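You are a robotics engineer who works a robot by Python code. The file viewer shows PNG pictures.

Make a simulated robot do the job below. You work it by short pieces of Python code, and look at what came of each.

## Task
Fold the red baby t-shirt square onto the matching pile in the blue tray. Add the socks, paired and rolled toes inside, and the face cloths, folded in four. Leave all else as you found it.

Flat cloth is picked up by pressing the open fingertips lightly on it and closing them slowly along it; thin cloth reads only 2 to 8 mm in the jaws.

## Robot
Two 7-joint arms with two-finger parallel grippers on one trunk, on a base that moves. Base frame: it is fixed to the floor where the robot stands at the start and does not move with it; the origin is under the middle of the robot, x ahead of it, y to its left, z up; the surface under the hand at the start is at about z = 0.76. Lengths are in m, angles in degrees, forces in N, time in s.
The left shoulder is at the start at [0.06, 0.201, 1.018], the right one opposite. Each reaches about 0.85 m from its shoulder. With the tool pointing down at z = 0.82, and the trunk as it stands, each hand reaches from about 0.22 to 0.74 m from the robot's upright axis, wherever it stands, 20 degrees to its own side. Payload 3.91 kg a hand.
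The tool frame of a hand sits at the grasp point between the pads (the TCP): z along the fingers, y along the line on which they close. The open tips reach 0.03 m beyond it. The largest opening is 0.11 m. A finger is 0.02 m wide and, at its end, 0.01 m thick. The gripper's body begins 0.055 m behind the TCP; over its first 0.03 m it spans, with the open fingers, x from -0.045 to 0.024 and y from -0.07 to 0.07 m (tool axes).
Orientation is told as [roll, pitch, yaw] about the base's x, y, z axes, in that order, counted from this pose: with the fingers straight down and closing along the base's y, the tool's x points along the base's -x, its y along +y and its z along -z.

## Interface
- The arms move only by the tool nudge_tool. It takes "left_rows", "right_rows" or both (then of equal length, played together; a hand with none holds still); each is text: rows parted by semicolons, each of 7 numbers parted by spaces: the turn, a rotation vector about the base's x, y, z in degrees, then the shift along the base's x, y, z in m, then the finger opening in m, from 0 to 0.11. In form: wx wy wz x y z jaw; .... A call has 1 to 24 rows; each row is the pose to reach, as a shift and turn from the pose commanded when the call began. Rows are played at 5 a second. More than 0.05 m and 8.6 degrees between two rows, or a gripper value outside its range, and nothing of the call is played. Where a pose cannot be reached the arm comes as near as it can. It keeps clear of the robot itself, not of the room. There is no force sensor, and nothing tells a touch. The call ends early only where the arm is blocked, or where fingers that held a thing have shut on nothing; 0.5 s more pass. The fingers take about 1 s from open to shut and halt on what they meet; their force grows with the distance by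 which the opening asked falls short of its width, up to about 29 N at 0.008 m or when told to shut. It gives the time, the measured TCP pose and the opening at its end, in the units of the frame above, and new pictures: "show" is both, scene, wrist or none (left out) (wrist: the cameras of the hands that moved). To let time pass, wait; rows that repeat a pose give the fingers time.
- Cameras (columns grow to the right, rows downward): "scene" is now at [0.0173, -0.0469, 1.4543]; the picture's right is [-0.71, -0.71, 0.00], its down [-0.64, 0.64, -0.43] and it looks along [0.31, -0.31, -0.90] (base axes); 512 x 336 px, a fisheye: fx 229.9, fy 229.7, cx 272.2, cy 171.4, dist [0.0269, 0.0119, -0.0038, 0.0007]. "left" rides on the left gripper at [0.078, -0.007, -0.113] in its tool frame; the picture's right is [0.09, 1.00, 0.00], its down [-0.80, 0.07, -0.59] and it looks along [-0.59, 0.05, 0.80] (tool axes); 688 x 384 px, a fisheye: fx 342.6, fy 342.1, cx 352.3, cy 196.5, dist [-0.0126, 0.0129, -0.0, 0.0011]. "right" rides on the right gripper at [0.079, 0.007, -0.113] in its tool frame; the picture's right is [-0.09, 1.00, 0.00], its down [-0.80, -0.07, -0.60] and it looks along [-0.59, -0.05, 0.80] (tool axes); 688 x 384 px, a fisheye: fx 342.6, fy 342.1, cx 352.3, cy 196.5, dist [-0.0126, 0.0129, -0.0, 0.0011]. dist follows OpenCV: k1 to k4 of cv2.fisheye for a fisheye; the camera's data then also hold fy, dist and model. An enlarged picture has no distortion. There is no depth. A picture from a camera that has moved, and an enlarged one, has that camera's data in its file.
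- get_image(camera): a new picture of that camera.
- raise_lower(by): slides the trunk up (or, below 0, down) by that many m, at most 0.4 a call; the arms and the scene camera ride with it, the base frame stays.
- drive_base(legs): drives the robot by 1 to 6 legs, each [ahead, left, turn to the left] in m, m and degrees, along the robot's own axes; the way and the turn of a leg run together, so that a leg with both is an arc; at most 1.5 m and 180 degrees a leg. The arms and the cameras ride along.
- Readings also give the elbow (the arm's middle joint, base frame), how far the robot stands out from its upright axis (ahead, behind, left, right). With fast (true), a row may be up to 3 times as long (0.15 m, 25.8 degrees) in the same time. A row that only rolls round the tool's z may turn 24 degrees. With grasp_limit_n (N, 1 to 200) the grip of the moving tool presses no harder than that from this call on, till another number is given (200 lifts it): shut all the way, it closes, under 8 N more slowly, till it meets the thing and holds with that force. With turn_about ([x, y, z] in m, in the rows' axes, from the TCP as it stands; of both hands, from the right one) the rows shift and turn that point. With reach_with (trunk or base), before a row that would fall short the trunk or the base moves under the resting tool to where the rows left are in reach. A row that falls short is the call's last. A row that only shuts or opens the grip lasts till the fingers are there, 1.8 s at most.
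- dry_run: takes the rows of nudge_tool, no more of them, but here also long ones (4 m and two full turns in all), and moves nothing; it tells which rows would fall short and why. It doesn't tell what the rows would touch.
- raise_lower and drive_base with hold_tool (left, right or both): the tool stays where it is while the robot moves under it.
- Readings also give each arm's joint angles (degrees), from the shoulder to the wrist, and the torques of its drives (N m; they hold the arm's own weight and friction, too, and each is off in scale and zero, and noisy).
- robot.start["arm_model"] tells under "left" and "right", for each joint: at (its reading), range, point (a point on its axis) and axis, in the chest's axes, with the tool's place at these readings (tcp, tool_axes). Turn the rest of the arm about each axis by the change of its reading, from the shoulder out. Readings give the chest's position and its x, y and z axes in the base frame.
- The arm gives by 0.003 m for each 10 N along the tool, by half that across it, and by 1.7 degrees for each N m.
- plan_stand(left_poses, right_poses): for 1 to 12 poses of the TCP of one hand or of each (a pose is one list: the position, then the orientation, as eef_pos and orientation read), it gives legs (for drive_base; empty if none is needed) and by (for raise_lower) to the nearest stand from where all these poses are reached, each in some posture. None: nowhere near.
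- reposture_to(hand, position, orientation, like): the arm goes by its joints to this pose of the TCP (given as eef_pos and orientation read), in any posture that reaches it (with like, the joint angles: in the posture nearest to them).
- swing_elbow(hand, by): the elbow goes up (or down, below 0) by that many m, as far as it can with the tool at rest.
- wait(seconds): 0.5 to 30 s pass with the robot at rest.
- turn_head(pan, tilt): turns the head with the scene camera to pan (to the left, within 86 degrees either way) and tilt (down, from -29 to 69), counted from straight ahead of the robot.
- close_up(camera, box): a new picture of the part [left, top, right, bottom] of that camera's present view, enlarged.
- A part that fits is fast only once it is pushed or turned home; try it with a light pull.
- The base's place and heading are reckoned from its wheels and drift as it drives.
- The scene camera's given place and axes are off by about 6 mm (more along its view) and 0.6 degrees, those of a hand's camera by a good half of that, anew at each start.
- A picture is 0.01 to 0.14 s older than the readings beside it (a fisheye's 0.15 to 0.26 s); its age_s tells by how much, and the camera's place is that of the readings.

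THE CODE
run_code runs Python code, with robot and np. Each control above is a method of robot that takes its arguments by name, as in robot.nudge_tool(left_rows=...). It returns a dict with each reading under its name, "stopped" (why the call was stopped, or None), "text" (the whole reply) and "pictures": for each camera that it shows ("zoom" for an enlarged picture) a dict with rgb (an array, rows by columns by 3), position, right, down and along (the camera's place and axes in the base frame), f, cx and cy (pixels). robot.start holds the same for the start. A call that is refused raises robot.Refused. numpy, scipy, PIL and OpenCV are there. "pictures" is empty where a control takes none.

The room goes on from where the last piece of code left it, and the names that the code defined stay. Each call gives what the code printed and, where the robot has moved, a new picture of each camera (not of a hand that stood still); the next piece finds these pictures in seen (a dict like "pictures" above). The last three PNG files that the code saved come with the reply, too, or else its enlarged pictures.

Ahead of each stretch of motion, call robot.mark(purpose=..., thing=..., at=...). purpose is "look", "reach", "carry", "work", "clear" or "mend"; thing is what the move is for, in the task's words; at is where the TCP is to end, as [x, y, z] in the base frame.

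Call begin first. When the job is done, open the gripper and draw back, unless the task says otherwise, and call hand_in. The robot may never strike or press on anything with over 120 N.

Request:
begin()

```text
The code runs in /workdir/runs/start0.
time_s: 0.0
left_eef_pos: [0.4434, -0.0449, 0.9867]
left_orientation: [0.1, 0.1, 0.0]
left_finger_gap: 0.11
left_joint angles: [-40.5, 41.1, -5.1, 83.2, -13.7, 68.5, 42.8]
left_joint torques: [-3.12, -14.74, 1.51, -6.28, -0.15, 0.11, -0.03]
left_elbow: [0.229, 0.153, 1.307]
right_eef_pos: [0.3074, -0.3225, 0.9692]
right_orientation: [0.1, 0.1, 0.1]
right_finger_gap: 0.11
right_joint angles: [13.5, -3.6, 0.0, 122.1, -22.9, 58.7, -2.0]
right_joint torques: [-1.38, -8.66, 2.51, -3.59, 0.02, -0.03, -0.01]
right_elbow: [0.039, -0.312, 1.337]
trunk travel left (down, up): [-0.462, 0.128]
robot x, y, heading: [0.0009, -0.002, -0.0]
stands out: [0.5, 0.29, 0.3, 0.39]
chest position: [0.0014, -0.0009, 1.0182]
chest axes: [[1.0, 0.0, -0.0014], [0.0, 1.0, 0.0009], [0.0014, -0.0009, 1.0]]
head pan, tilt: [-45.1, 64.2]
at 0 s; pictures: scene, right, left
```

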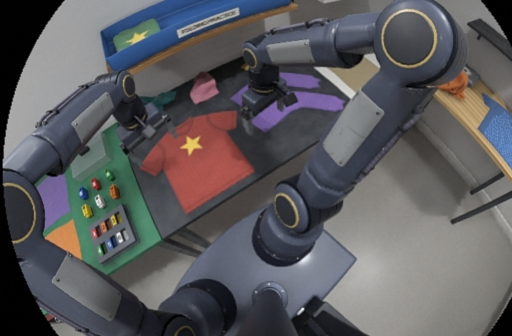

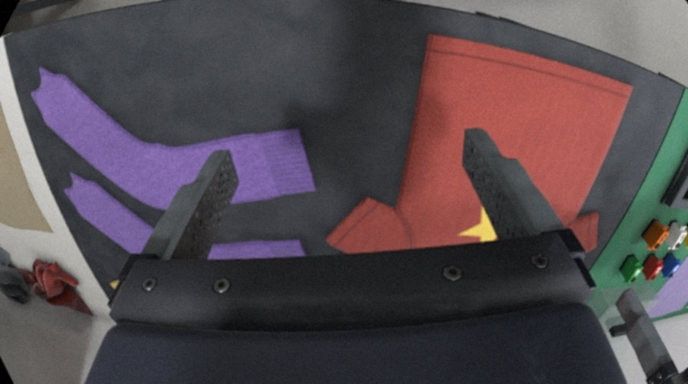

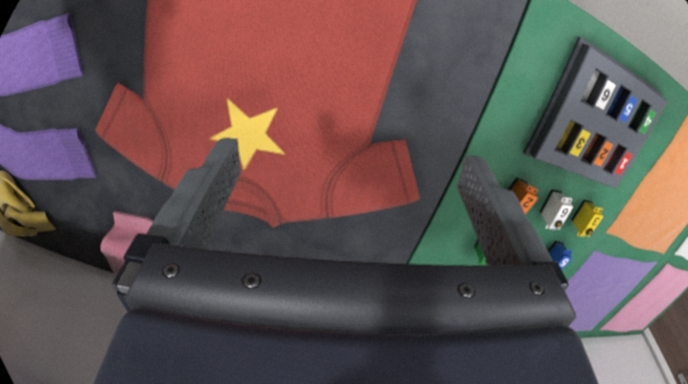

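```python
import cv2, json
from PIL import Image
print(robot.start.keys())
for k,v in robot.start['pictures'].items():
    print(k,{a:(b if a!='rgb' else b.shape) for a,b in v.items()})
print(robot.start['arm_model'])
r=robot.close_up(camera='scene',box=[90,0,310,140])
Image.fromarray(r['pictures']['zoom']['rgb']).save('a.png')
print({a:(b if a!='rgb' else b.shape) for a,b in r['pictures']['zoom'].items()})
r=robot.close_up(camera='scene',box=[130,50,370,220])
Image.fromarray(r['pictures']['zoom']['rgb']).save('b.png')
```

```text
dict_keys(['stopped', 'text', 'time_s', 'left_eef_pos', 'left_orientation', 'left_finger_gap', 'left_joint angles', 'left_joint torques', 'left_elbow', 'right_eef_pos', 'right_orientation', 'right_finger_gap', 'right_joint angles', 'right_joint torques', 'right_elbow', 'trunk travel left (down, up)', 'robot x, y, heading', 'stands out', 'chest position', 'chest axes', 'head pan, tilt', 'pictures', 'arm_model'])
scene {'position': array([ 0.0173, -0.0469,  1.4543]), 'right': array([-7.089e-01, -7.053e-01,  3.000e-04]), 'down': array([-0.6355,  0.6385, -0.4342]), 'along': array([ 0.306 , -0.308 , -0.9008]), 'f': 229.9, 'cx': 272.2, 'cy': 171.4, 'fy': 229.7, 'dist': array([ 0.0269,  0.0119, -0.0038,  0.0007]), 'model': 'fisheye', 'age_s': 0.194, 'rgb': (336, 512, 3)}
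right {'position': array([ 0.2292, -0.3162,  1.0819]), 'right': array([8.670e-02, 9.962e-01, 4.000e-04]), 'down': array([ 0.8016, -0.0699,  0.5939]), 'along': array([ 0.5917, -0.0512, -0.8046]), 'f': 342.6, 'cx': 352.3, 'cy': 196.5, 'fy': 342.1, 'dist': array([-0.0126,  0.0129, -0.    ,  0.0011]), 'model': 'fisheye', 'age_s': 0.232, 'rgb': (384, 688, 3)}
left {'position': array([ 0.3656, -0.0528,  1.0994]), 'right': array([-8.830e-02,  9.961e-01,  6.000e-04]), 'down': array([0.8017, 0.0708, 0.5936]), 'along': array([ 0.5912,  0.053 , -0.8048]), 'f': 342.6, 'cx': 352.3, 'cy': 196.5, 'fy': 342.1, 'dist': array([-0.0126,  0.0129, -0.    ,  0.0011]), 'model': 'fisheye', 'age_s': 0.168, 'rgb': (384, 688, 3)}
{'left': {'at': [-40.5, 41.13, -5.08, 83.21, -13.68, 68.46, 42.77], 'range': [[-129.0, 129.0], [-84.0, 118.0], [-147.0, 147.0], [2.0, 152.0], [-164.0, 164.0], [-115.0, 115.0], [-172.0, 172.0]], 'point': [[0.0588, 0.147, -0.151], [0.0586, 0.2023, 0.0001], [0.1092, 0.1879, 0.0868], [0.2273, 0.1543, 0.2891], [0.2955, 0.0912, 0.2526], [0.4404, -0.0429, 0.175], [0.4405, -0.043, 0.105]], 'axis': [[-0.0013, 0.3438, 0.9391], [0.6498, 0.7141, -0.2605], [-0.499, 0.1422, -0.8549], [0.5965, 0.7719, -0.2198], [-0.6832, 0.632, 0.3657], [0.6792, 0.734, 0.0003], [-0.0014, 0.0009, 1.0]], 'slides': [False, False, False, False, False, False, False], 'tcp': [0.4407, -0.0431, -0.03], 'tool_axes': [[-1.0, 0.0001, -0.0014], [0.0001, 1.0, -0.0009], [0.0014, -0.0009, -1.0]]}, 'right': {'at': [13.54, -3.59, 0.01, 122.09, -22.94, 58.74, -2.04], 'range': [[-129.0, 129.0], [-84.0, 118.0], [-147.0, 147.0], [2.0, 152.0], [-164.0, 164.0], [-115.0, 115.0], [-172.0, 172.0]], 'point': [[0.0588, -0.1454, -0.1507], [0.0586, -0.2005, 0.0005], [0.0523, -0.2337, 0.0961], [0.0376, -0.3112, 0.3191], [0.123, -0.3142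, 0.2675], [0.3044, -0.3206, 0.1577], [0.3045, -0.3206, 0.0877]], 'axis': [[0.0013, 0.3421, -0.9397], [0.2337, 0.9136, 0.3329], [-0.0622, -0.3276, 0.9428], [0.2335, 0.9136, 0.3329], [0.8552, -0.03, -0.5175], [0.0346, 0.9994, -0.0008], [0.0017, -0.0008, -1.0]], 'slides': [False, False, False, False, False, False, False], 'tcp': [0.3047, -0.3207, -0.0473], 'tool_axes': [[-1.0, -0.0009, -0.0017], [-0.0009, 1.0, -0.0008], [0.0017, -0.0008, -1.0]]}}
{'position': array([ 0.0173, -0.0469,  1.4543]), 'right': array([-7.089e-01, -7.053e-01,  3.000e-04]), 'down': array([-0.6355,  0.6385, -0.4342]), 'along': array([ 0.306 , -0.308 , -0.9008]), 'f': 350.4, 'cx': 441.4, 'cy': 488.0, 'age_s': 0.194, 'rgb': (512, 512, 3)}
at 0 s; pictures: a.png, b.png
```

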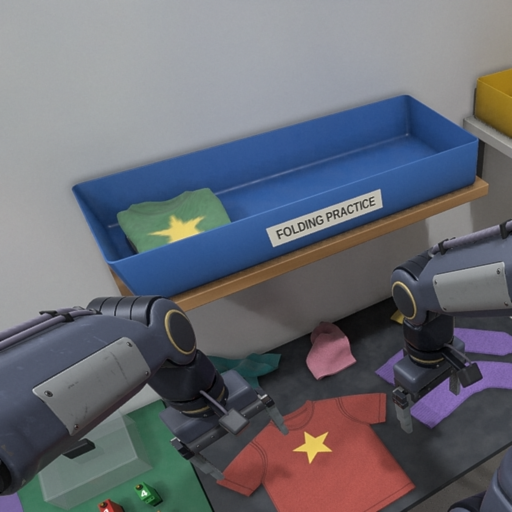

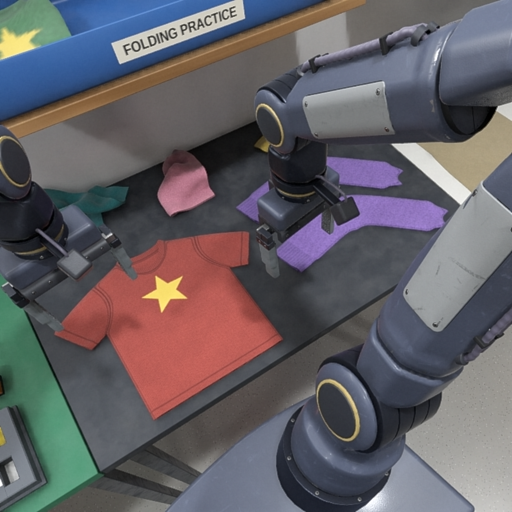

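```python
def ray(p,u,v):
    x=(u-p['cx'])/p['f']; y=(v-p['cy'])/p.get('fy',p['f'])
    if p.get('model')=='fisheye':
        td=np.hypot(x,y); k=p['dist']; t=td
        for i in range(20):
            fx=t*(1+k[0]*t**2+k[1]*t**4+k[2]*t**6+k[3]*t**8)-td
            d=1+3*k[0]*t**2+5*k[1]*t**4+7*k[2]*t**6+9*k[3]*t**8
            t-=fx/d
        s=np.sin(t)/td if td>1e-9 else 1
        d=np.array([x*s,y*s,np.cos(t)])
    else: d=np.array([x,y,1.])
    w=d[0]*p['right']+d[1]*p['down']+d[2]*p['along']
    return w/np.linalg.norm(w)
def onz(p,u,v,z=0.76):
    d=ray(p,u,v); return p['position']+d*(z-p['position'][2])/d[2]
def proj(p,P):
    P=np.asarray(P,float); D=P-p['position']
    x=D@p['right'];y=D@p['down'];z=D@p['along']
    if p.get('model')=='fisheye':
        r=np.hypot(x,y); t=np.arctan2(r,z);k=p['dist']
        td=t*(1+k[0]*t**2+k[1]*t**4+k[2]*t**6+k[3]*t**8)
        s=td/np.maximum(r,1e-9)
        return np.stack([p['cx']+p['f']*x*s,p['cy']+p['fy']*y*s],-1)
    return np.stack([p['cx']+p['f']*x/z,p['cy']+p['f']*y/z],-1)
def tri(*obs):
    A=np.zeros((3,3));b=np.zeros(3);L=[]
    for p,u,v in obs:
        d=ray(p,u,v);M=np.eye(3)-np.outer(d,d);A+=M;b+=M@p['position'];L.append((M,p['position']))
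    X=np.linalg.solve(A,b)
    return X.round(4),[round(float(np.linalg.norm(M@(X-o))),4) for M,o in L]
def ortho(p,x0,x1,y0,y1,z=0.76,res=0.001,grid=0.05):
    # up = +x, left = +y
    xs=np.arange(x1,x0,-res);ys=np.arange(y1,y0,-res)
    X,Y=np.meshgrid(xs,ys,indexing='ij')
    uv=proj(p,np.stack([X,Y,np.full_like(X,z)],-1)).astype(np.float32)
    im=cv2.remap(np.ascontiguousarray(p['rgb']),uv[...,0],uv[...,1],cv2.INTER_CUBIC)
    if grid:
        ov=im.copy()
        for g in np.arange(np.ceil(x0/grid)*grid,x1,grid):
            r=int(round((x1-g)/res));cv2.line(ov,(0,r),(im.shape[1],r),(255,255,255),1)
        for g in np.arange(np.ceil(y0/grid)*grid,y1,grid):
            c=int(round((y1-g)/res));cv2.line(ov,(c,0),(c,im.shape[0]),(255,255,255),1)
        im=cv2.addWeighted(im,0.75,ov,0.25,0)
        for g in np.arange(np.ceil(x0/grid)*grid,x1,grid):
            r=int(round((x1-g)/res));cv2.putText(im,'%.2f'%g,(0,r-2),0,0.38,(255,255,0),1)
        for g in np.arange(np.ceil(y0/grid)*grid,y1,grid):
            c=int(round((y1-g)/res));cv2.putText(im,'%.2f'%g,(c-16,12),0,0.38,(0,255,255),1)
    return im
def save(im,n): Image.fromarray(im).save(n)
def zoom(cam,box,n=None):
    p=robot.close_up(camera=cam,box=list(box))['pictures']['zoom']
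    if n: save(p['rgb'],n)
    return p
S0=robot.start['pictures']
z1=zoom('scene',[105,10,175,70],'a.png')
z2=zoom('scene',[140,60,230,125],'b.png')
z3=zoom('scene',[215,45,355,145],'c.png')
```

```text
at 0 s; pictures: a.png, b.png, c.png
```

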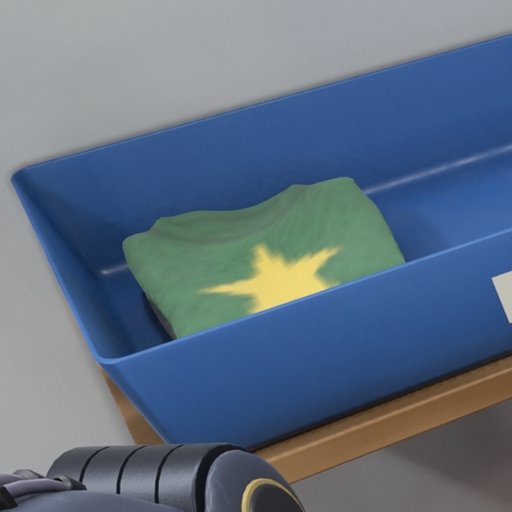

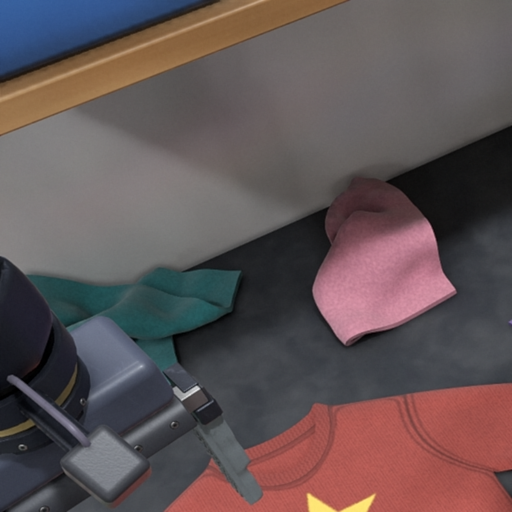

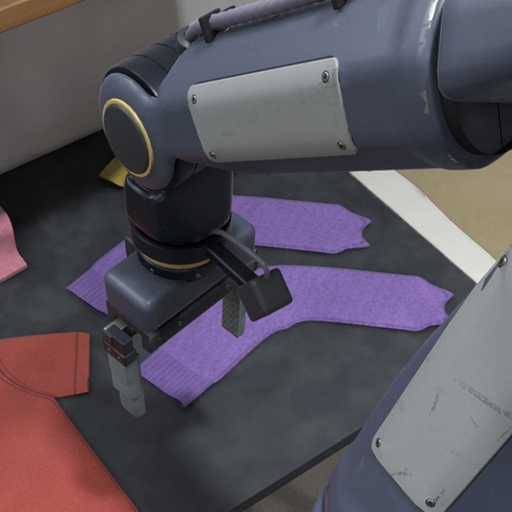

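```python
save(ortho(S0['scene'],0.1,0.8,-0.85,0.3,res=0.0012),'a.png')
save(ortho(S0['right'],0.1,0.8,-0.85,0.3,res=0.0012),'b.png')
save(ortho(S0['left'],0.1,0.8,-0.85,0.3,res=0.0012),'c.png')
```

```text
at 0 s; pictures: a.png, b.png, c.png
```

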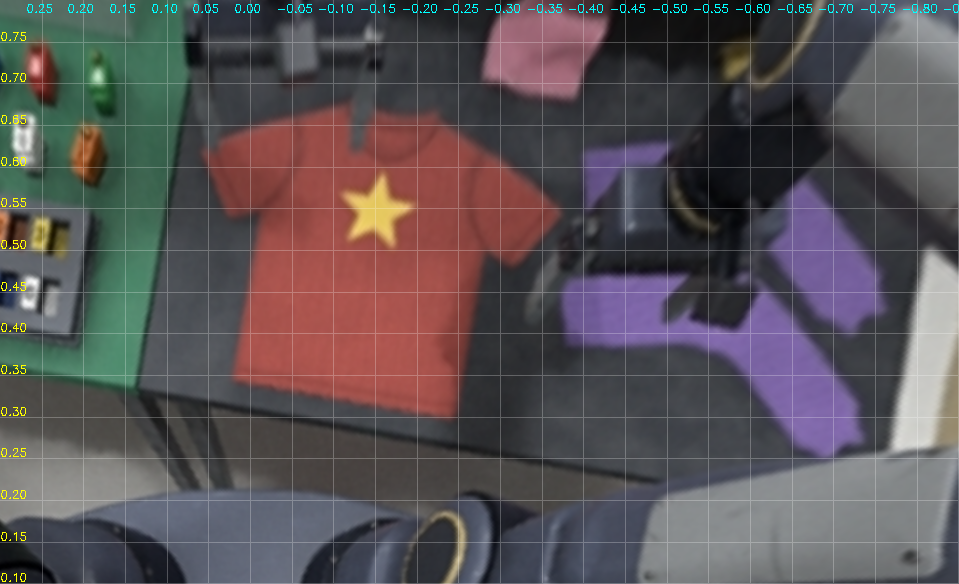

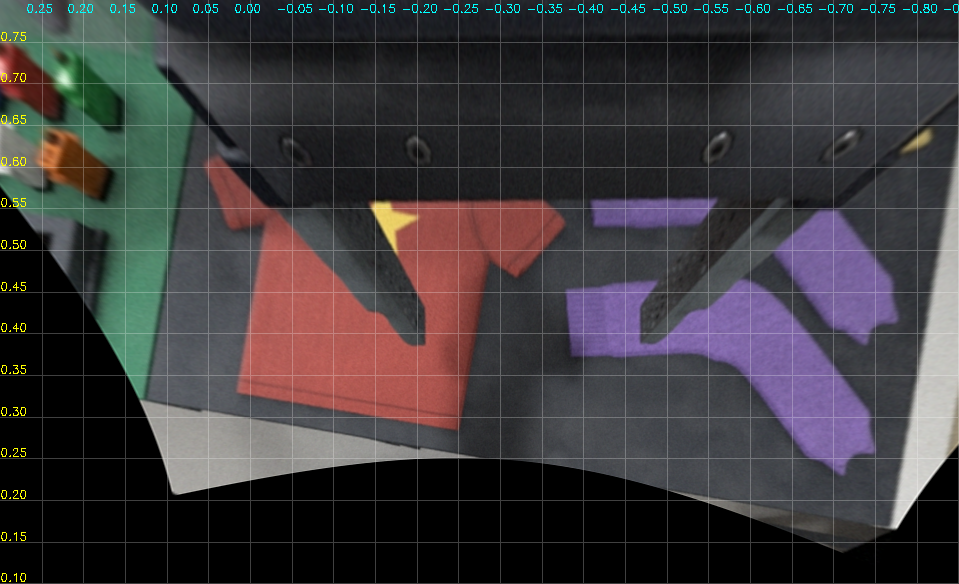

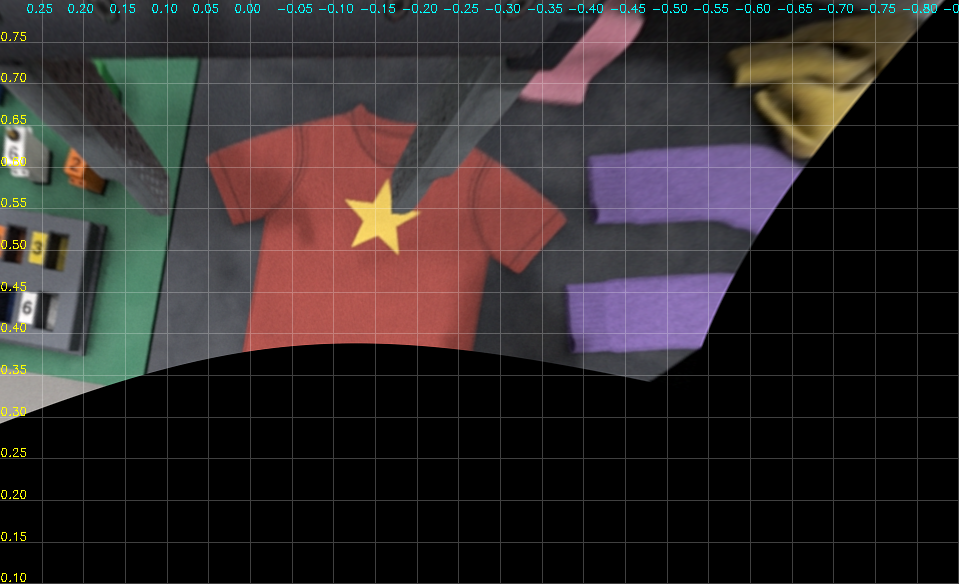

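```python
robot.mark(purpose='look',thing='blue tray and face cloths',at=[0.4434,-0.0449,0.9867])
r=robot.turn_head(pan=-18,tilt=42)
print(r['text'])
S1=r['pictures']['scene']
z=zoom('scene',[130,40,400,310],'a.png')
```

```text
time_s: 1.3
left_eef_pos: [0.4437, -0.0451, 0.987]
left_orientation: [0.1, 0.1, 0.0]
left_finger_gap: 0.11
left_joint angles: [-40.5, 41.2, -5.1, 83.0, -13.7, 68.6, 42.7]
left_joint torques: [-3.3, -14.49, 0.89, -5.54, -0.19, 0.19, -0.12]
left_elbow: [0.229, 0.153, 1.307]
right_eef_pos: [0.3077, -0.3226, 0.9694]
right_orientation: [0.1, 0.1, 0.1]
right_finger_gap: 0.11
right_joint angles: [13.6, -3.5, 0.0, 122.0, -22.9, 58.8, -2.1]
right_joint torques: [-1.32, -8.86, 2.37, -3.39, 0.01, -0.02, -0.02]
right_elbow: [0.04, -0.313, 1.337]
trunk travel left (down, up): [-0.462, 0.128]
robot x, y, heading: [0.0009, -0.002, -0.0]
stands out: [0.5, 0.29, 0.3, 0.39]
chest position: [0.0014, -0.0009, 1.0182]
chest axes: [[1.0, 0.0, -0.0014], [0.0, 1.0, 0.0009], [0.0014, -0.0009, 1.0]]
head pan, tilt: [-17.9, 42.0]
at 1 s; pictures: scene, a.png
```

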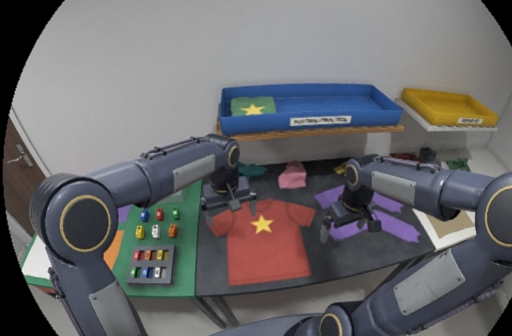

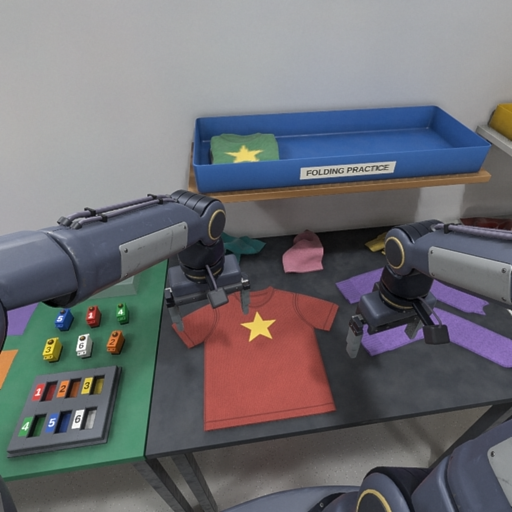

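```python
zt=zoom('scene',[215,75,295,145],'a.png')
zb=zoom('scene',[380,75,512,230],'b.png')
zc=zoom('scene',[330,75,410,145],'c.png')
print(S1['position'])
```

```text
[ 0.0557 -0.0284  1.484 ]
at 1 s; pictures: a.png, b.png, c.png
```

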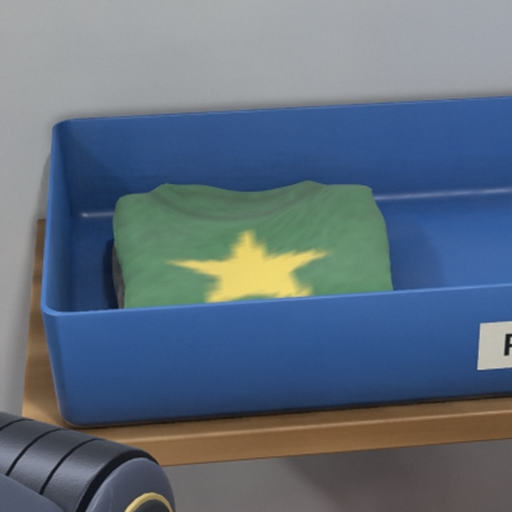

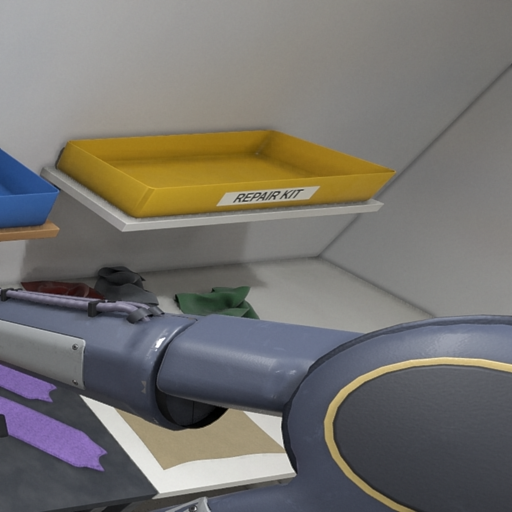

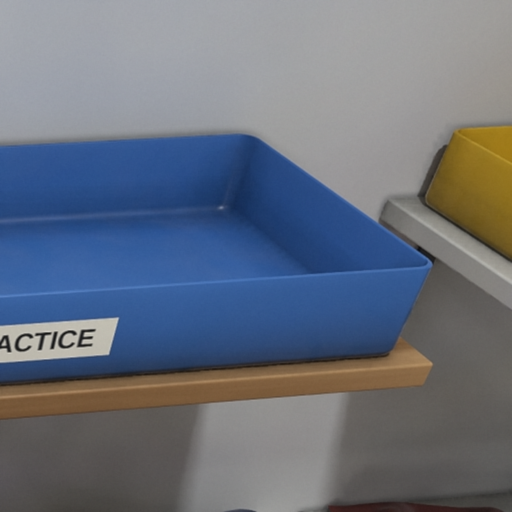

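```python
import time
print('FL rim',tri((z1,108,361),(zt,48,314)))
print('BL rim',tri((z1,15,174),(zt,57,124)))
print('star top',tri((z1,261,244),(zt,247,230)))
print('star left',tri((z1,198,292),(zt,168,263)))
print('star right',tri((z1,340,247),(zt,329,252)))
# wall foot
for uv in [(180,269),(300,218),(500,131)]: print(onz(z2,*uv))
zf=zoom('scene',[225,140,375,230],'a.png')
zg=zoom('scene',[190,180,340,300],'b.png')
```

```text
FL rim (array([ 0.6798, -0.0694,  1.1558]), [0.0035, 0.0035])
BL rim (array([ 0.9266, -0.1097,  1.1527]), [0.0035, 0.0035])
star top (array([ 0.8167, -0.2014,  1.1186]), [0.0031, 0.0031])
star left (array([ 0.7562, -0.1415,  1.1348]), [0.0023, 0.0023])
star right (array([ 0.7597, -0.2348,  1.1256]), [0.0021, 0.0021])
[ 0.88461256 -0.22471194  0.76      ]
[ 0.86042761 -0.3438229   0.76      ]
[ 0.81893354 -0.56158942  0.76      ]
at 1 s; pictures: a.png, b.png
```

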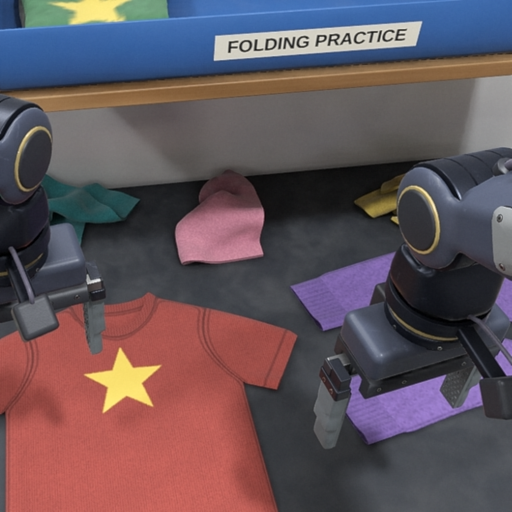

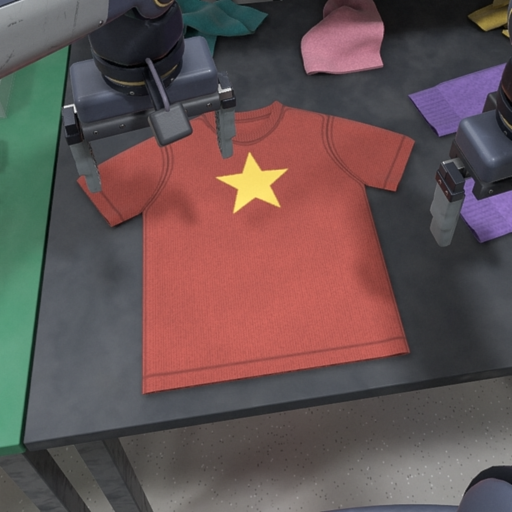

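```python
np.set_printoptions(precision=4,suppress=True)
R0=S0['right'];L0=S0['left']
print('hem R',tri((R0,429,35),(zg,410,352)))
print('hem L',tri((R0,632,86),(zg,144,392)))
print('sleeve R tip',tri((R0,327,243),(L0,96,131),(zg,414,141)), tri((R0,327,243),(L0,96,131)))
print('sleeve R low',tri((R0,369,198),(L0,118,84),(zg,396,190)), tri((R0,369,198),(L0,118,84)))
print('sock cuff',tri((R0,299,129),(zf,366,443)))
a=onz(R0,420,9);b=onz(R0,686,86); print(a,b)
a=onz(zg,24,442);b=onz(zg,510,368); print(a,b,np.degrees(np.arctan2(*(a-b)[:2])))
a=onz(zg,144,392);b=onz(zg,410,352); print(a,b,np.degrees(np.arctan2(*(a-b)[:2])))
a=onz(R0,632,86);b=onz(R0,429,35); print(a,b,np.degrees(np.arctan2(*(a-b)[:2])))
for z in (1.13,1.15,1.17):
    P=[onz(zt,46,314,z),onz(zt,55,122,z),onz(zc,252,135,z),onz(zc,432,264,z)]
    print(z,np.array(P)[:,:2].tolist(),np.degrees(np.arctan2(*(P[0]-P[3])[:2])))
```

```text
hem R (array([ 0.2912, -0.2464,  0.7541]), [0.0048, 0.0048])
hem L (array([0.3368, 0.0233, 0.7544]), [0.0053, 0.0053])
sleeve R tip (array([ 0.5369, -0.3726,  0.7621]), [0.0033, 0.0024, 0.0054]) (array([ 0.5366, -0.3758,  0.7619]), [0.0002, 0.0002])
sleeve R low (array([ 0.4731, -0.3161,  0.7617]), [0.0038, 0.0031, 0.0048]) (array([ 0.4716, -0.3183,  0.7613]), [0.0024, 0.0024])
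sock cuff (array([ 0.3963, -0.3928,  0.7215]), [0.0044, 0.0044])
[ 0.26   -0.2571  0.76  ] [0.3197 0.1294 0.76  ]
[0.3314 0.1381 0.76  ] [ 0.2486 -0.333   0.76  ] 9.96248497572925
[0.3403 0.0234 0.76  ] [ 0.2941 -0.2436  0.76  ] 9.807756825825868
[0.3295 0.015  0.76  ] [ 0.2855 -0.2492  0.76  ] 9.457145292532266
1.13 [[0.727050447516039, -0.06784787402674641], [0.9867976325183986, -0.11061356327410737], [0.864360958662779, -0.7901445948289239], [0.6103412581033854, -0.7463515933557315]] 9.759918458426858
1.15 [[0.6891210437015735, -0.06561918057890764], [0.93419324650041, -0.10596872919082448], [0.8186738988513226, -0.7471081770419788], [0.579005593803759, -0.7057893564429784]] 9.759918458426855
1.17 [[0.651191639887108, -0.06339048713106886], [0.8815888604824214, -0.10132389510754156], [0.7729868390398661, -0.7040717592550341], [0.5476699295041327, -0.6652271195302252]] 9.759918458426863
at 1 s; pictures: none, as the robot has not moved
```

```python
A=np.radians(-9.65)
U=np.array([np.cos(A),np.sin(A),0]);V=np.array([-np.sin(A),np.cos(A),0]);Z=np.array([0,0,1.])
def T(P): P=np.asarray(P,float); return np.stack([P@U,P@V,P[...,2]],-1)
def B(u,v=None,z=None):
    if v is None: u,v,z=u
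    return u*U+v*V+z*Z
def onu(p,px,py,u):
    d=ray(p,px,py); return p['position']+d*(u-p['position']@U)/(d@U)
def tz(p,px,py,z=0.76): return T(onz(p,px,py,z))
def orthoT(p,u0,u1,v0,v1,z=0.76,res=0.001,grid=0.05):
    q=dict(p)
    for k in ('position','right','down','along'): q[k]=T(p[k])
    return ortho(q,u0,u1,v0,v1,z,res,grid)
for uv in [(135,187),(300,172),(420,161)]: print('wall foot',tz(zf,*uv))
print('edge',tz(zg,24,442),tz(zg,510,368))
W=0.908
sb=T(onu(zt,38,220,W));print('shelf back-left top',sb)
zs=sb[2]
print('shelf front top',tz(zc,432,364,zs),tz(zt,300,437,zs))
uf=tz(zc,432,364,zs)[0]
print('shelf front bottom',T(onu(zc,425,384,uf)))
print('tray bottom front',tz(zt,75,428,zs),tz(zc,385,356,zs))
print('tray floor back',tz(zt,80,215,zs+.004),tz(zc,225,208,zs+.004))
for z in (1.16,1.165,1.17): print(z,[tz(zt,46,314,z),tz(zt,55,122,z),tz(zc,252,135,z),tz(zc,432,264,z)])
for z in (1.11,1.12,1.13,1.14):
    print(z,'star',tz(zt,168,263,z),tz(zt,329,252,z),tz(zt,247,230,z),'pile',tz(zt,116,200,z),tz(zt,372,188,z),tz(zt,124,306,z),tz(zt,392,289,z))
print('red star',tz(zf,84,375),tz(zf,161,367),tz(zf,121,347))
save(orthoT(zg,0.27,0.75,-0.35,0.2,res=0.0007),'a.png')
save(orthoT(S1,0.25,0.95,-0.8,0.25,res=0.0011),'b.png')
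```

```text
wall foot [ 0.9028 -0.1101  0.76  ]
wall foot [ 0.9012 -0.3688  0.76  ]
wall foot [ 0.9003 -0.565   0.76  ]
edge [0.3035 0.1917 0.76  ] [ 0.3009 -0.2866  0.76  ]
shelf back-left top [0.908  0.0696 1.1004]
shelf front top [ 0.6441 -0.5918  1.1004] [ 0.6382 -0.0684  1.1004]
shelf front bottom [ 0.6441 -0.594   1.0848]
tray bottom front [0.6628 0.0433 1.1004] [ 0.6584 -0.5668  1.1004]
tray floor back [0.9026 0.0426 1.1044] [ 0.8963 -0.5719  1.1044]
1.16 [array([0.6715, 0.0487, 1.16  ]), array([0.9124, 0.05  , 1.16  ]), array([ 0.9062, -0.5819,  1.16  ]), array([ 0.6703, -0.5814,  1.16  ])]
1.165 [array([0.662 , 0.0477, 1.165 ]), array([0.8993, 0.0489, 1.165 ]), array([ 0.8931, -0.5732,  1.165 ]), array([ 0.6609, -0.5727,  1.165 ])]
1.17 [array([0.6526, 0.0467, 1.17  ]), array([0.8861, 0.0479, 1.17  ]), array([ 0.8801, -0.5645,  1.17  ]), array([ 0.6514, -0.564 ,  1.17  ])]
1.11 star [ 0.8174 -0.0102  1.11  ] [ 0.8177 -0.1056  1.11  ] [ 0.8541 -0.0596  1.11  ] pile [0.9089 0.0193 1.11  ] [ 0.9031 -0.1441  1.11  ] [0.7688 0.0162 1.11  ] [ 0.7667 -0.1355  1.11  ]
1.12 star [ 0.7972 -0.0104  1.12  ] [ 0.7974 -0.1033  1.12  ] [ 0.8329 -0.0585  1.12  ] pile [0.8862 0.0183 1.12  ] [ 0.8805 -0.1408  1.12  ] [0.7499 0.0152 1.12  ] [ 0.7478 -0.1324  1.12  ]
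1.13 star [ 0.7769 -0.0106  1.13  ] [ 0.7772 -0.101   1.13  ] [ 0.8117 -0.0574  1.13  ] pile [0.8634 0.0173 1.13  ] [ 0.858  -0.1374  1.13  ] [0.7309 0.0143 1.13  ] [ 0.7289 -0.1292  1.13  ]
1.14 star [ 0.7566 -0.0108  1.14  ] [ 0.7569 -0.0986  1.14  ] [ 0.7904 -0.0563  1.14  ] pile [0.8407 0.0163 1.14  ] [ 0.8354 -0.1341  1.14  ] [0.7119 0.0134 1.14  ] [ 0.71   -0.1261  1.14  ]
red star [ 0.5736 -0.0085  0.76  ] [ 0.5716 -0.0999  0.76  ] [ 0.6076 -0.056   0.76  ]
at 1 s; pictures: a.png, b.png
```

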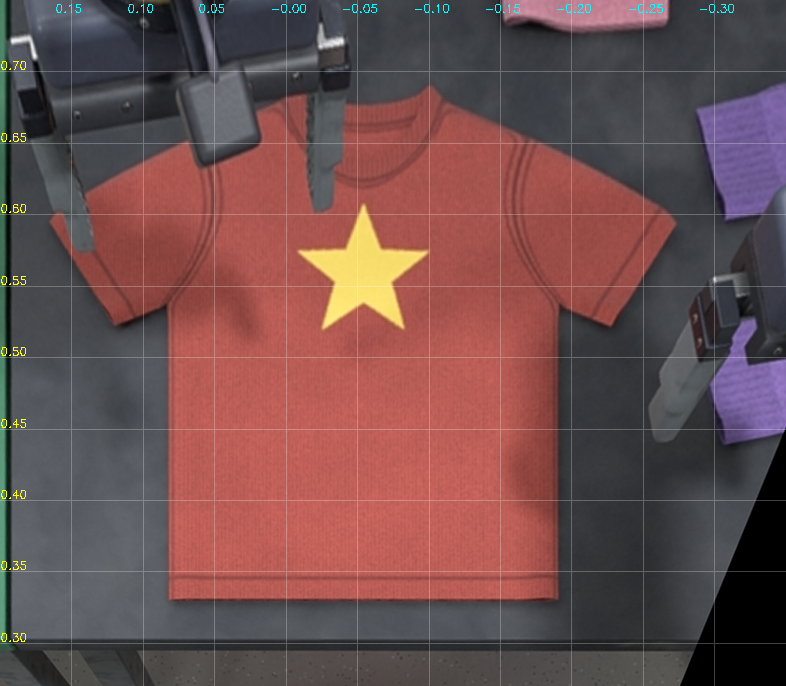

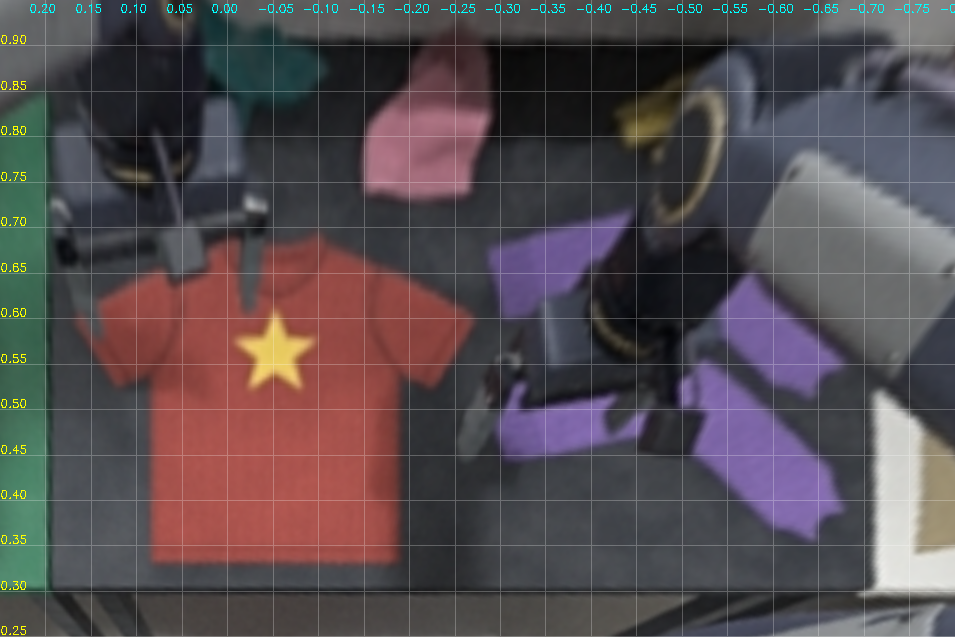

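```python
za=zoom('right',[400,10,510,120],'a.png')
zb_=zoom('left',[190,140,310,260],'b.png')
zc_=zoom('left',[0,140,170,290],'c.png')
```

```text
at 1 s; pictures: a.png, b.png, c.png
```

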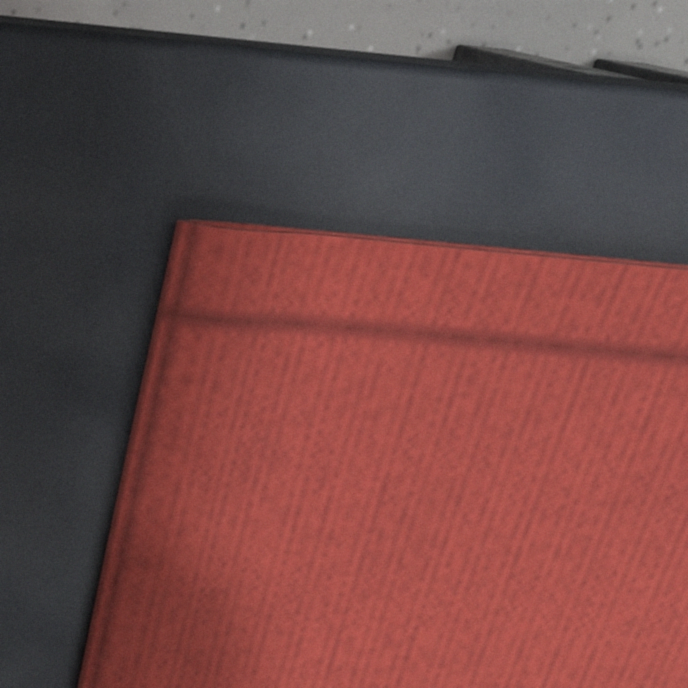

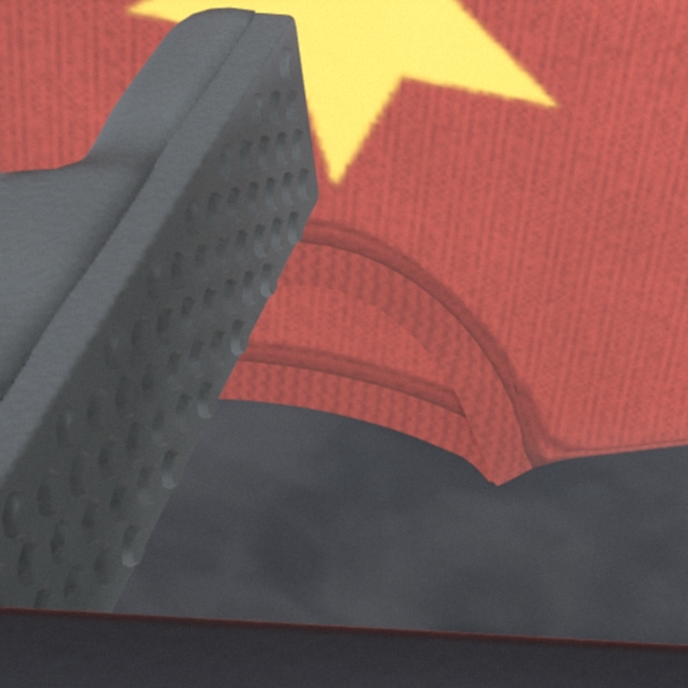

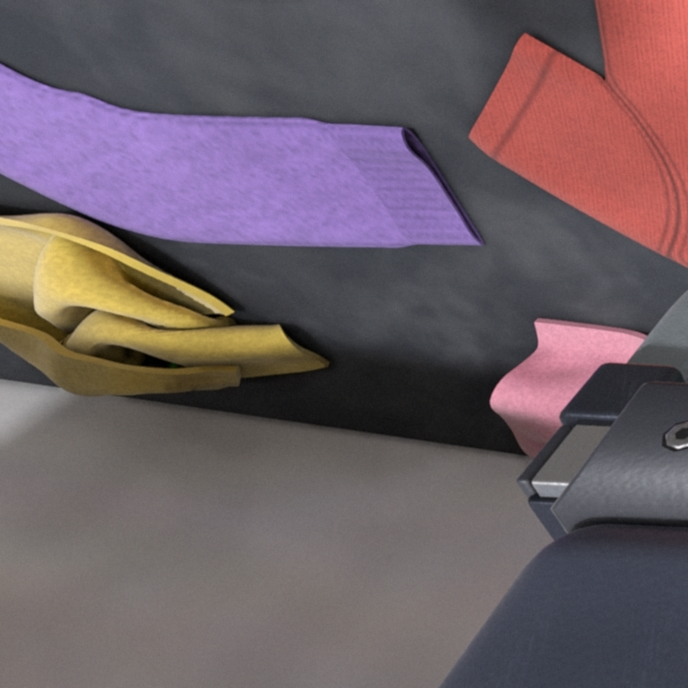

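```python
from scipy.spatial.transform import Rotation as Rot, Slerp
from scipy.interpolate import PchipInterpolator, CubicSpline
R00=np.array([[-1,0,0],[0,1,0],[0,0,-1.]])
RT=Rot.from_euler('z',A).as_matrix()   # table->base
def rpy2R(o): return Rot.from_euler('xyz',o,degrees=True).as_matrix()@R00
def R2rpy(R): return Rot.from_matrix(R@R00.T).as_euler('xyz',degrees=True)
def ori(yaw=0,fwd=0,left=0):
    # table frame: yaw about tool axis first, then tips swung forward (+u) and to the left (+v); returns base-frame matrix
    M=Rot.from_rotvec(np.radians([left,-fwd,0])).as_matrix()@Rot.from_euler('z',yaw,degrees=True).as_matrix()
    return RT@M@R00
cmd={}; last={}
def sync(r,hands=('left','right')):
    for h in hands:
        cmd[h]=[np.array(r[h+'_eef_pos'],float),rpy2R(r[h+'_orientation']),cmd[h][2] if h in cmd else 0.11]
sync(r); last=r
def tipof(pos,R): return T(pos+0.03*R[:,2])
def K(tip,R,jaw): # key pose from finger tip point in table frame
    return [B(*tip)-0.03*R[:,2],R,jaw]
def mkrows(h,poses):
    p0,R0_,_=cmd[h]; out=[]
    for p,R,j in poses:
        w=np.degrees(Rot.from_matrix(R@R0_.T).as_rotvec())
        out.append(' '.join('%.3f'%a for a in w)+' '+' '.join('%.5f'%a for a in (p-p0))+' %.4f'%min(max(j,0),0.11))
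    return '; '.join(out)
def status(r):
    s='t=%.1f stopped=%s'%(r['time_s'],r['stopped'])
    for h in ('left','right'):
        R=rpy2R(r[h+'_orientation']);p=np.array(r[h+'_eef_pos'])
        s+='\n %s tip %s err %s rot %.1f gap %.4f elbow %s q %s'%(h,tipof(p,R),(T(p-cmd[h][0])*1000).round(1),np.degrees(Rot.from_matrix(R@cmd[h][1].T).magnitude()),r[h+'_finger_gap'],T(r[h+'_elbow']).round(2),np.round(r[h+'_joint angles']).astype(int))
    print(s)
def play(left=None,right=None,show='none',quiet=False,**kw):
    global last
    P={h:p for h,p in (('left',left),('right',right)) if p is not None}
    n=max(len(p) for p in P.values())
    for h in P: P[h]=list(P[h])+[P[h][-1]]*(n-len(P[h]))
    nch=-(-n//24); sz=-(-n//nch)
    for i in range(0,n,sz):
        a={h+'_rows':mkrows(h,P[h][i:i+sz]) for h in P}
        if show!='none' and i+sz>=n: a['show']=show
        r=robot.nudge_tool(**a,**kw); last=r
        if r['stopped']:
            print('STOPPED',r['stopped']); print(r['text']); sync(r,list(P))
            for h in P: cmd[h][2]=P[h][i:i+sz][-1][2]
            break
        for h in P: cmd[h]=list(P[h][i:i+sz][-1])
    if not quiet: status(r)
    return r
def dry(left=None,right=None):
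    a={}
    for h,p in (('left',left),('right',right)):
        if p is not None:
            idx=np.unique(np.linspace(0,len(p)-1,min(24,len(p))).round().astype(int))
            a[h+'_rows']=mkrows(h,[p[i] for i in idx])
    r=robot.dry_run(**a); print(r['text']); return r
def plan(keys,vmax=0.035,wmax=8.0,jmax=None,start=None,ease=True,n=None):
    # keys: dict hand -> list of key poses (same count); smooth path through them, by the finger tips
    H=list(keys); Ks={h:[(start or cmd)[h]]+list(keys[h]) for h in H}
    m=len(Ks[H[0]]); vm=np.broadcast_to(vmax,(m-1,))
    d=[]
    for i in range(m-1):
        c=0.3
        for h in H:
            a,b=Ks[h][i],Ks[h][i+1]
            c=max(c,np.linalg.norm(b[0]-a[0])/vm[i],np.linalg.norm(b[0]+.03*b[1][:,2]-a[0]-.03*a[1][:,2])/vm[i],np.degrees(Rot.from_matrix(b[1]@a[1].T).magnitude())/wmax)
            if jmax: c=max(c,abs(b[2]-a[2])/jmax)
        d.append(c)
    s=np.r_[0,np.cumsum(d)]
    N=n or max(1,int(np.ceil(s[-1]))+(1 if ease and s[-1]>3 else 0))
    while True:
        t=np.arange(1,N+1)/N
        if ease and N>3:
            w=np.ones(N);w[0]=w[-1]=0.5;t=np.cumsum(w)/w.sum()
        ss=np.minimum(t*s[-1],s[-1]);out={};ok=True
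        for h in H:
            tp=np.array([T(k[0]+.03*k[1][:,2]) for k in Ks[h]])
            Pp=PchipInterpolator(s,tp)(ss)
            Rr=Slerp(s,Rot.from_matrix([k[1] for k in Ks[h]]))(ss).as_matrix()
            J=np.interp(ss,s,[k[2] for k in Ks[h]])
            out[h]=[K(Pp[i],Rr[i],J[i]) for i in range(N)]
            q=[Ks[h][0]]+out[h]
            for a,b in zip(q,q[1:]):
                if np.linalg.norm(a[0]-b[0])>0.0492 or np.degrees(Rot.from_matrix(b[1]@a[1].T).magnitude())>8.5: ok=False
        if ok: return out
        N+=1
AM=robot.start['arm_model']
def fk(h,q,chest=None):
    m=AM[h];M=np.eye(4);pts=[]
    for i in range(7):
        p=np.array(m['point'][i]);ax=np.array(m['axis'][i])
        pts.append(M[:3,:3]@p+M[:3,3])
        Ri=Rot.from_rotvec(ax/np.linalg.norm(ax)*np.radians(q[i]-m['at'][i])).as_matrix()
        Mi=np.eye(4);Mi[:3,:3]=Ri;Mi[:3,3]=p-Ri@p;M=M@Mi
    tcp=M[:3,:3]@np.array(m['tcp'])+M[:3,3];R=M[:3,:3]@np.array(m['tool_axes']).T
    c=np.array(last['chest position'] if chest is None else chest);C=np.array(last['chest axes']).T
    return np.array([c+C@p for p in pts]),c+C@tcp,C@R
print(fk('left',last['left_joint angles'])[1])
pl=plan({'left':[K((0.348,0.066,0.81),ori(-90),0.04)],'right':[K((0.348,-0.183,0.81),ori(90),0.04)]})
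print(len(pl['left']))
d=dry(**pl); print(d.keys())
# hand-camera measure of hem corners
print(tz(za,177,221,0.762),tz(R0,632,86,0.762),tz(R0,429,35,0.762),tz(za,0,17),tz(za,680,88))
# wrist size
c=fk('right',last['right_joint angles'])[0][5]; print(proj(zf,c),np.linalg.norm(c-zf['position'])/zf['f'])
```

```text
[ 0.4428 -0.0441  0.988 ]
14
every row is in reach
dict_keys(['stopped', 'text', 'every row is in reach', 'pictures'])
[ 0.3224 -0.1987  0.762 ] [0.322  0.0679 0.762 ] [ 0.3229 -0.1983  0.762 ] [ 0.2944 -0.2355  0.76  ] [ 0.295  -0.1153  0.76  ]
[483.4866 221.2871] 0.0006753007615940698
at 1 s; pictures: scene
```

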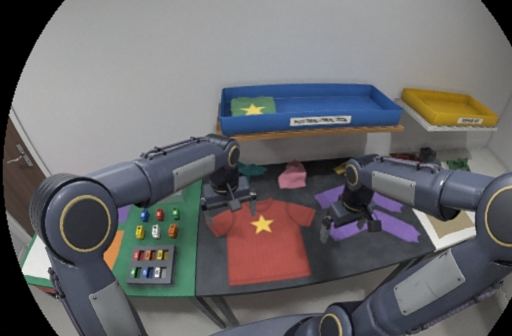

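```python
robot.mark(purpose='reach',thing='red baby t-shirt, hem corners',at=B(0.348,0.059,0.79).tolist())
r=robot.raise_lower(by=0.12,hold_tool='both'); last=r; sync(r); status(r)
S2=robot.get_image(camera='scene')['pictures']['scene']
save(S2['rgb'],'a.png')
zt2=zoom('scene',[215,105,295,185],'b.png')
zc2=zoom('scene',[320,105,400,185],'c.png')
pl=plan({'left':[K((0.348,0.059,0.81),ori(-90),0.04)],'right':[K((0.348,-0.184,0.81),ori(90),0.04)]})
r=play(**pl)
```

```text
t=3.8 stopped=None
 left tip [0.4445 0.0302 0.9563] err [0. 0. 0.] rot 0.0 gap 0.1100 elbow [0.24 0.17 1.39] q [-38  51  -6  91 -15  50  44]
 right tip [ 0.3572 -0.2669  0.9387] err [0. 0. 0.] rot 0.0 gap 0.1100 elbow [ 0.19 -0.31  1.44] q [ 18  14  -5 130 -33  33   5]
t=7.9 stopped=None
 left tip [0.3468 0.0593 0.8109] err [-1.   0.3  0.9] rot 0.3 gap 0.0400 elbow [0.3  0.18 1.33] q [-26  63   2 112 -54  25 -20]
 right tip [ 0.3469 -0.1829  0.8111] err [-1.   1.   1.1] rot 0.3 gap 0.0400 elbow [ 0.35 -0.23  1.36] q [  0  47 -16 132 -97   8   5]
at 8 s; pictures: scene, right, left, a.png, b.png, c.png
```

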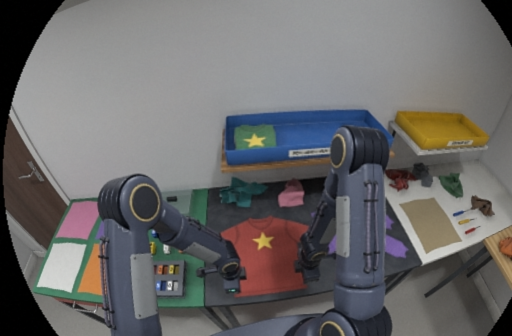

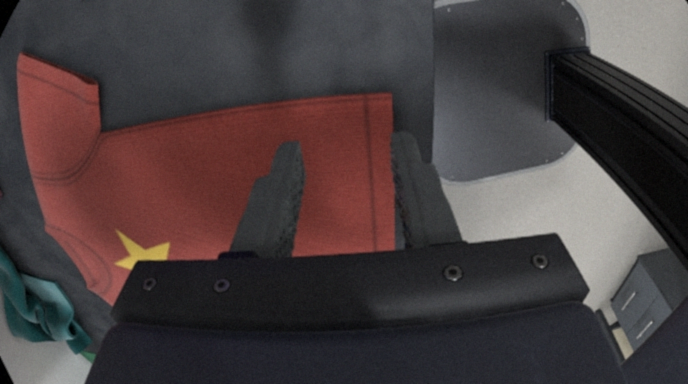

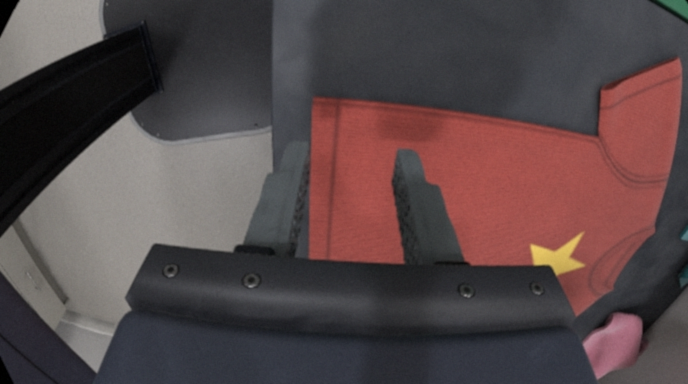

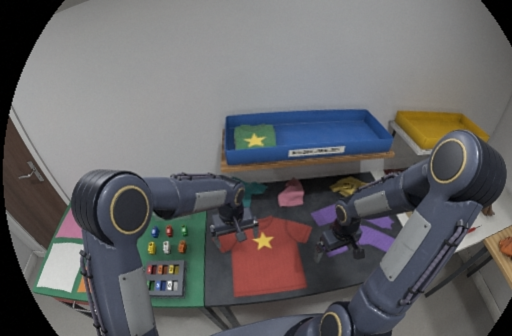

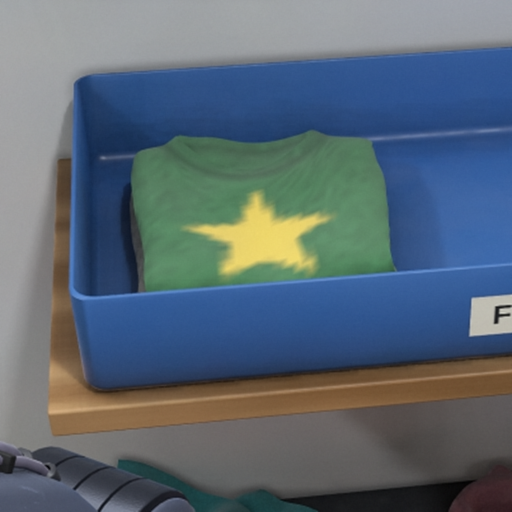

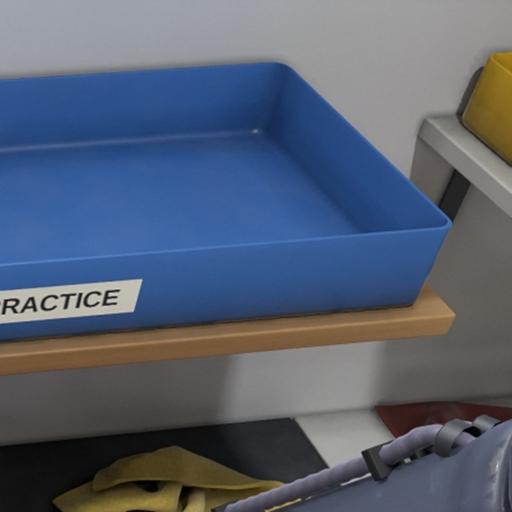

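```python
def triT(*o):
    X,e=tri(*o); return T(X),e
print('FL rim',triT((zt,46,314),(zt2,76,297)))
print('BL rim',triT((zt,55,122),(zt2,77,78)))
print('FR rim',triT((zc,432,264),(zc2,451,223)))
print('shelf FR top',triT((zc,432,364),(zc2,454,315)))
print('shelf FR bot',triT((zc,425,384),(zc2,448,333)))
print('shelf BL top',triT((zt,38,220),(zt2,58,160)))
print('star L',triT((zt,168,263),(zt2,183,228)))
print('star R',triT((zt,329,252),(zt2,334,216)))
print('collar L',triT((zt,165,184),(zt2,179,136)))
print('collar R',triT((zt,309,181),(zt2,315,130)))
print('pile BR',triT((zt,372,188),(zt2,372,141)))
L1=seen['left'];R1=seen['right']
zl=zoom('left',[280,70,440,230],'a.png');zr=zoom('right',[270,70,430,230],'b.png')
print(tz(L1,313,98,.762),tz(R1,392,93,.762))
print(triT((R1,392,93),(za,177,221)))
print('star',triT((L1,584,232),(R1,0,0)))
```

```text
FL rim (array([0.6489, 0.0454, 1.1721]), [0.0008, 0.0008])
BL rim (array([0.8742, 0.0461, 1.1745]), [0.0008, 0.0008])
FR rim (array([ 0.6492, -0.5628,  1.1709]), [0.0006, 0.0006])
shelf FR top (array([ 0.6317, -0.5805,  1.1083]), [0.0007, 0.0007])
shelf FR bot (array([ 0.6306, -0.5817,  1.0937]), [0.0007, 0.0007])
shelf BL top (array([0.8868, 0.067 , 1.11  ]), [0.0004, 0.0004])
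star L (array([ 0.7347, -0.0114,  1.1508]), [0.0003, 0.0003])
star R (array([ 0.7332, -0.0968,  1.1517]), [0.0008, 0.0008])
collar L (array([ 0.8418, -0.0135,  1.1474]), [0.0005, 0.0005])
collar R (array([ 0.8458, -0.0987,  1.1421]), [0.001, 0.001])
pile BR (array([ 0.8178, -0.1318,  1.1478]), [0.0003, 0.0003])
[0.3234 0.0658 0.762 ] [ 0.323  -0.1936  0.762 ]
(array([ 0.3226, -0.1982,  0.7689]), [0.0023, 0.0023])
star (array([ 1.1951, -0.4711,  0.274 ]), [0.037, 0.037])
at 8 s; pictures: a.png, b.png
```

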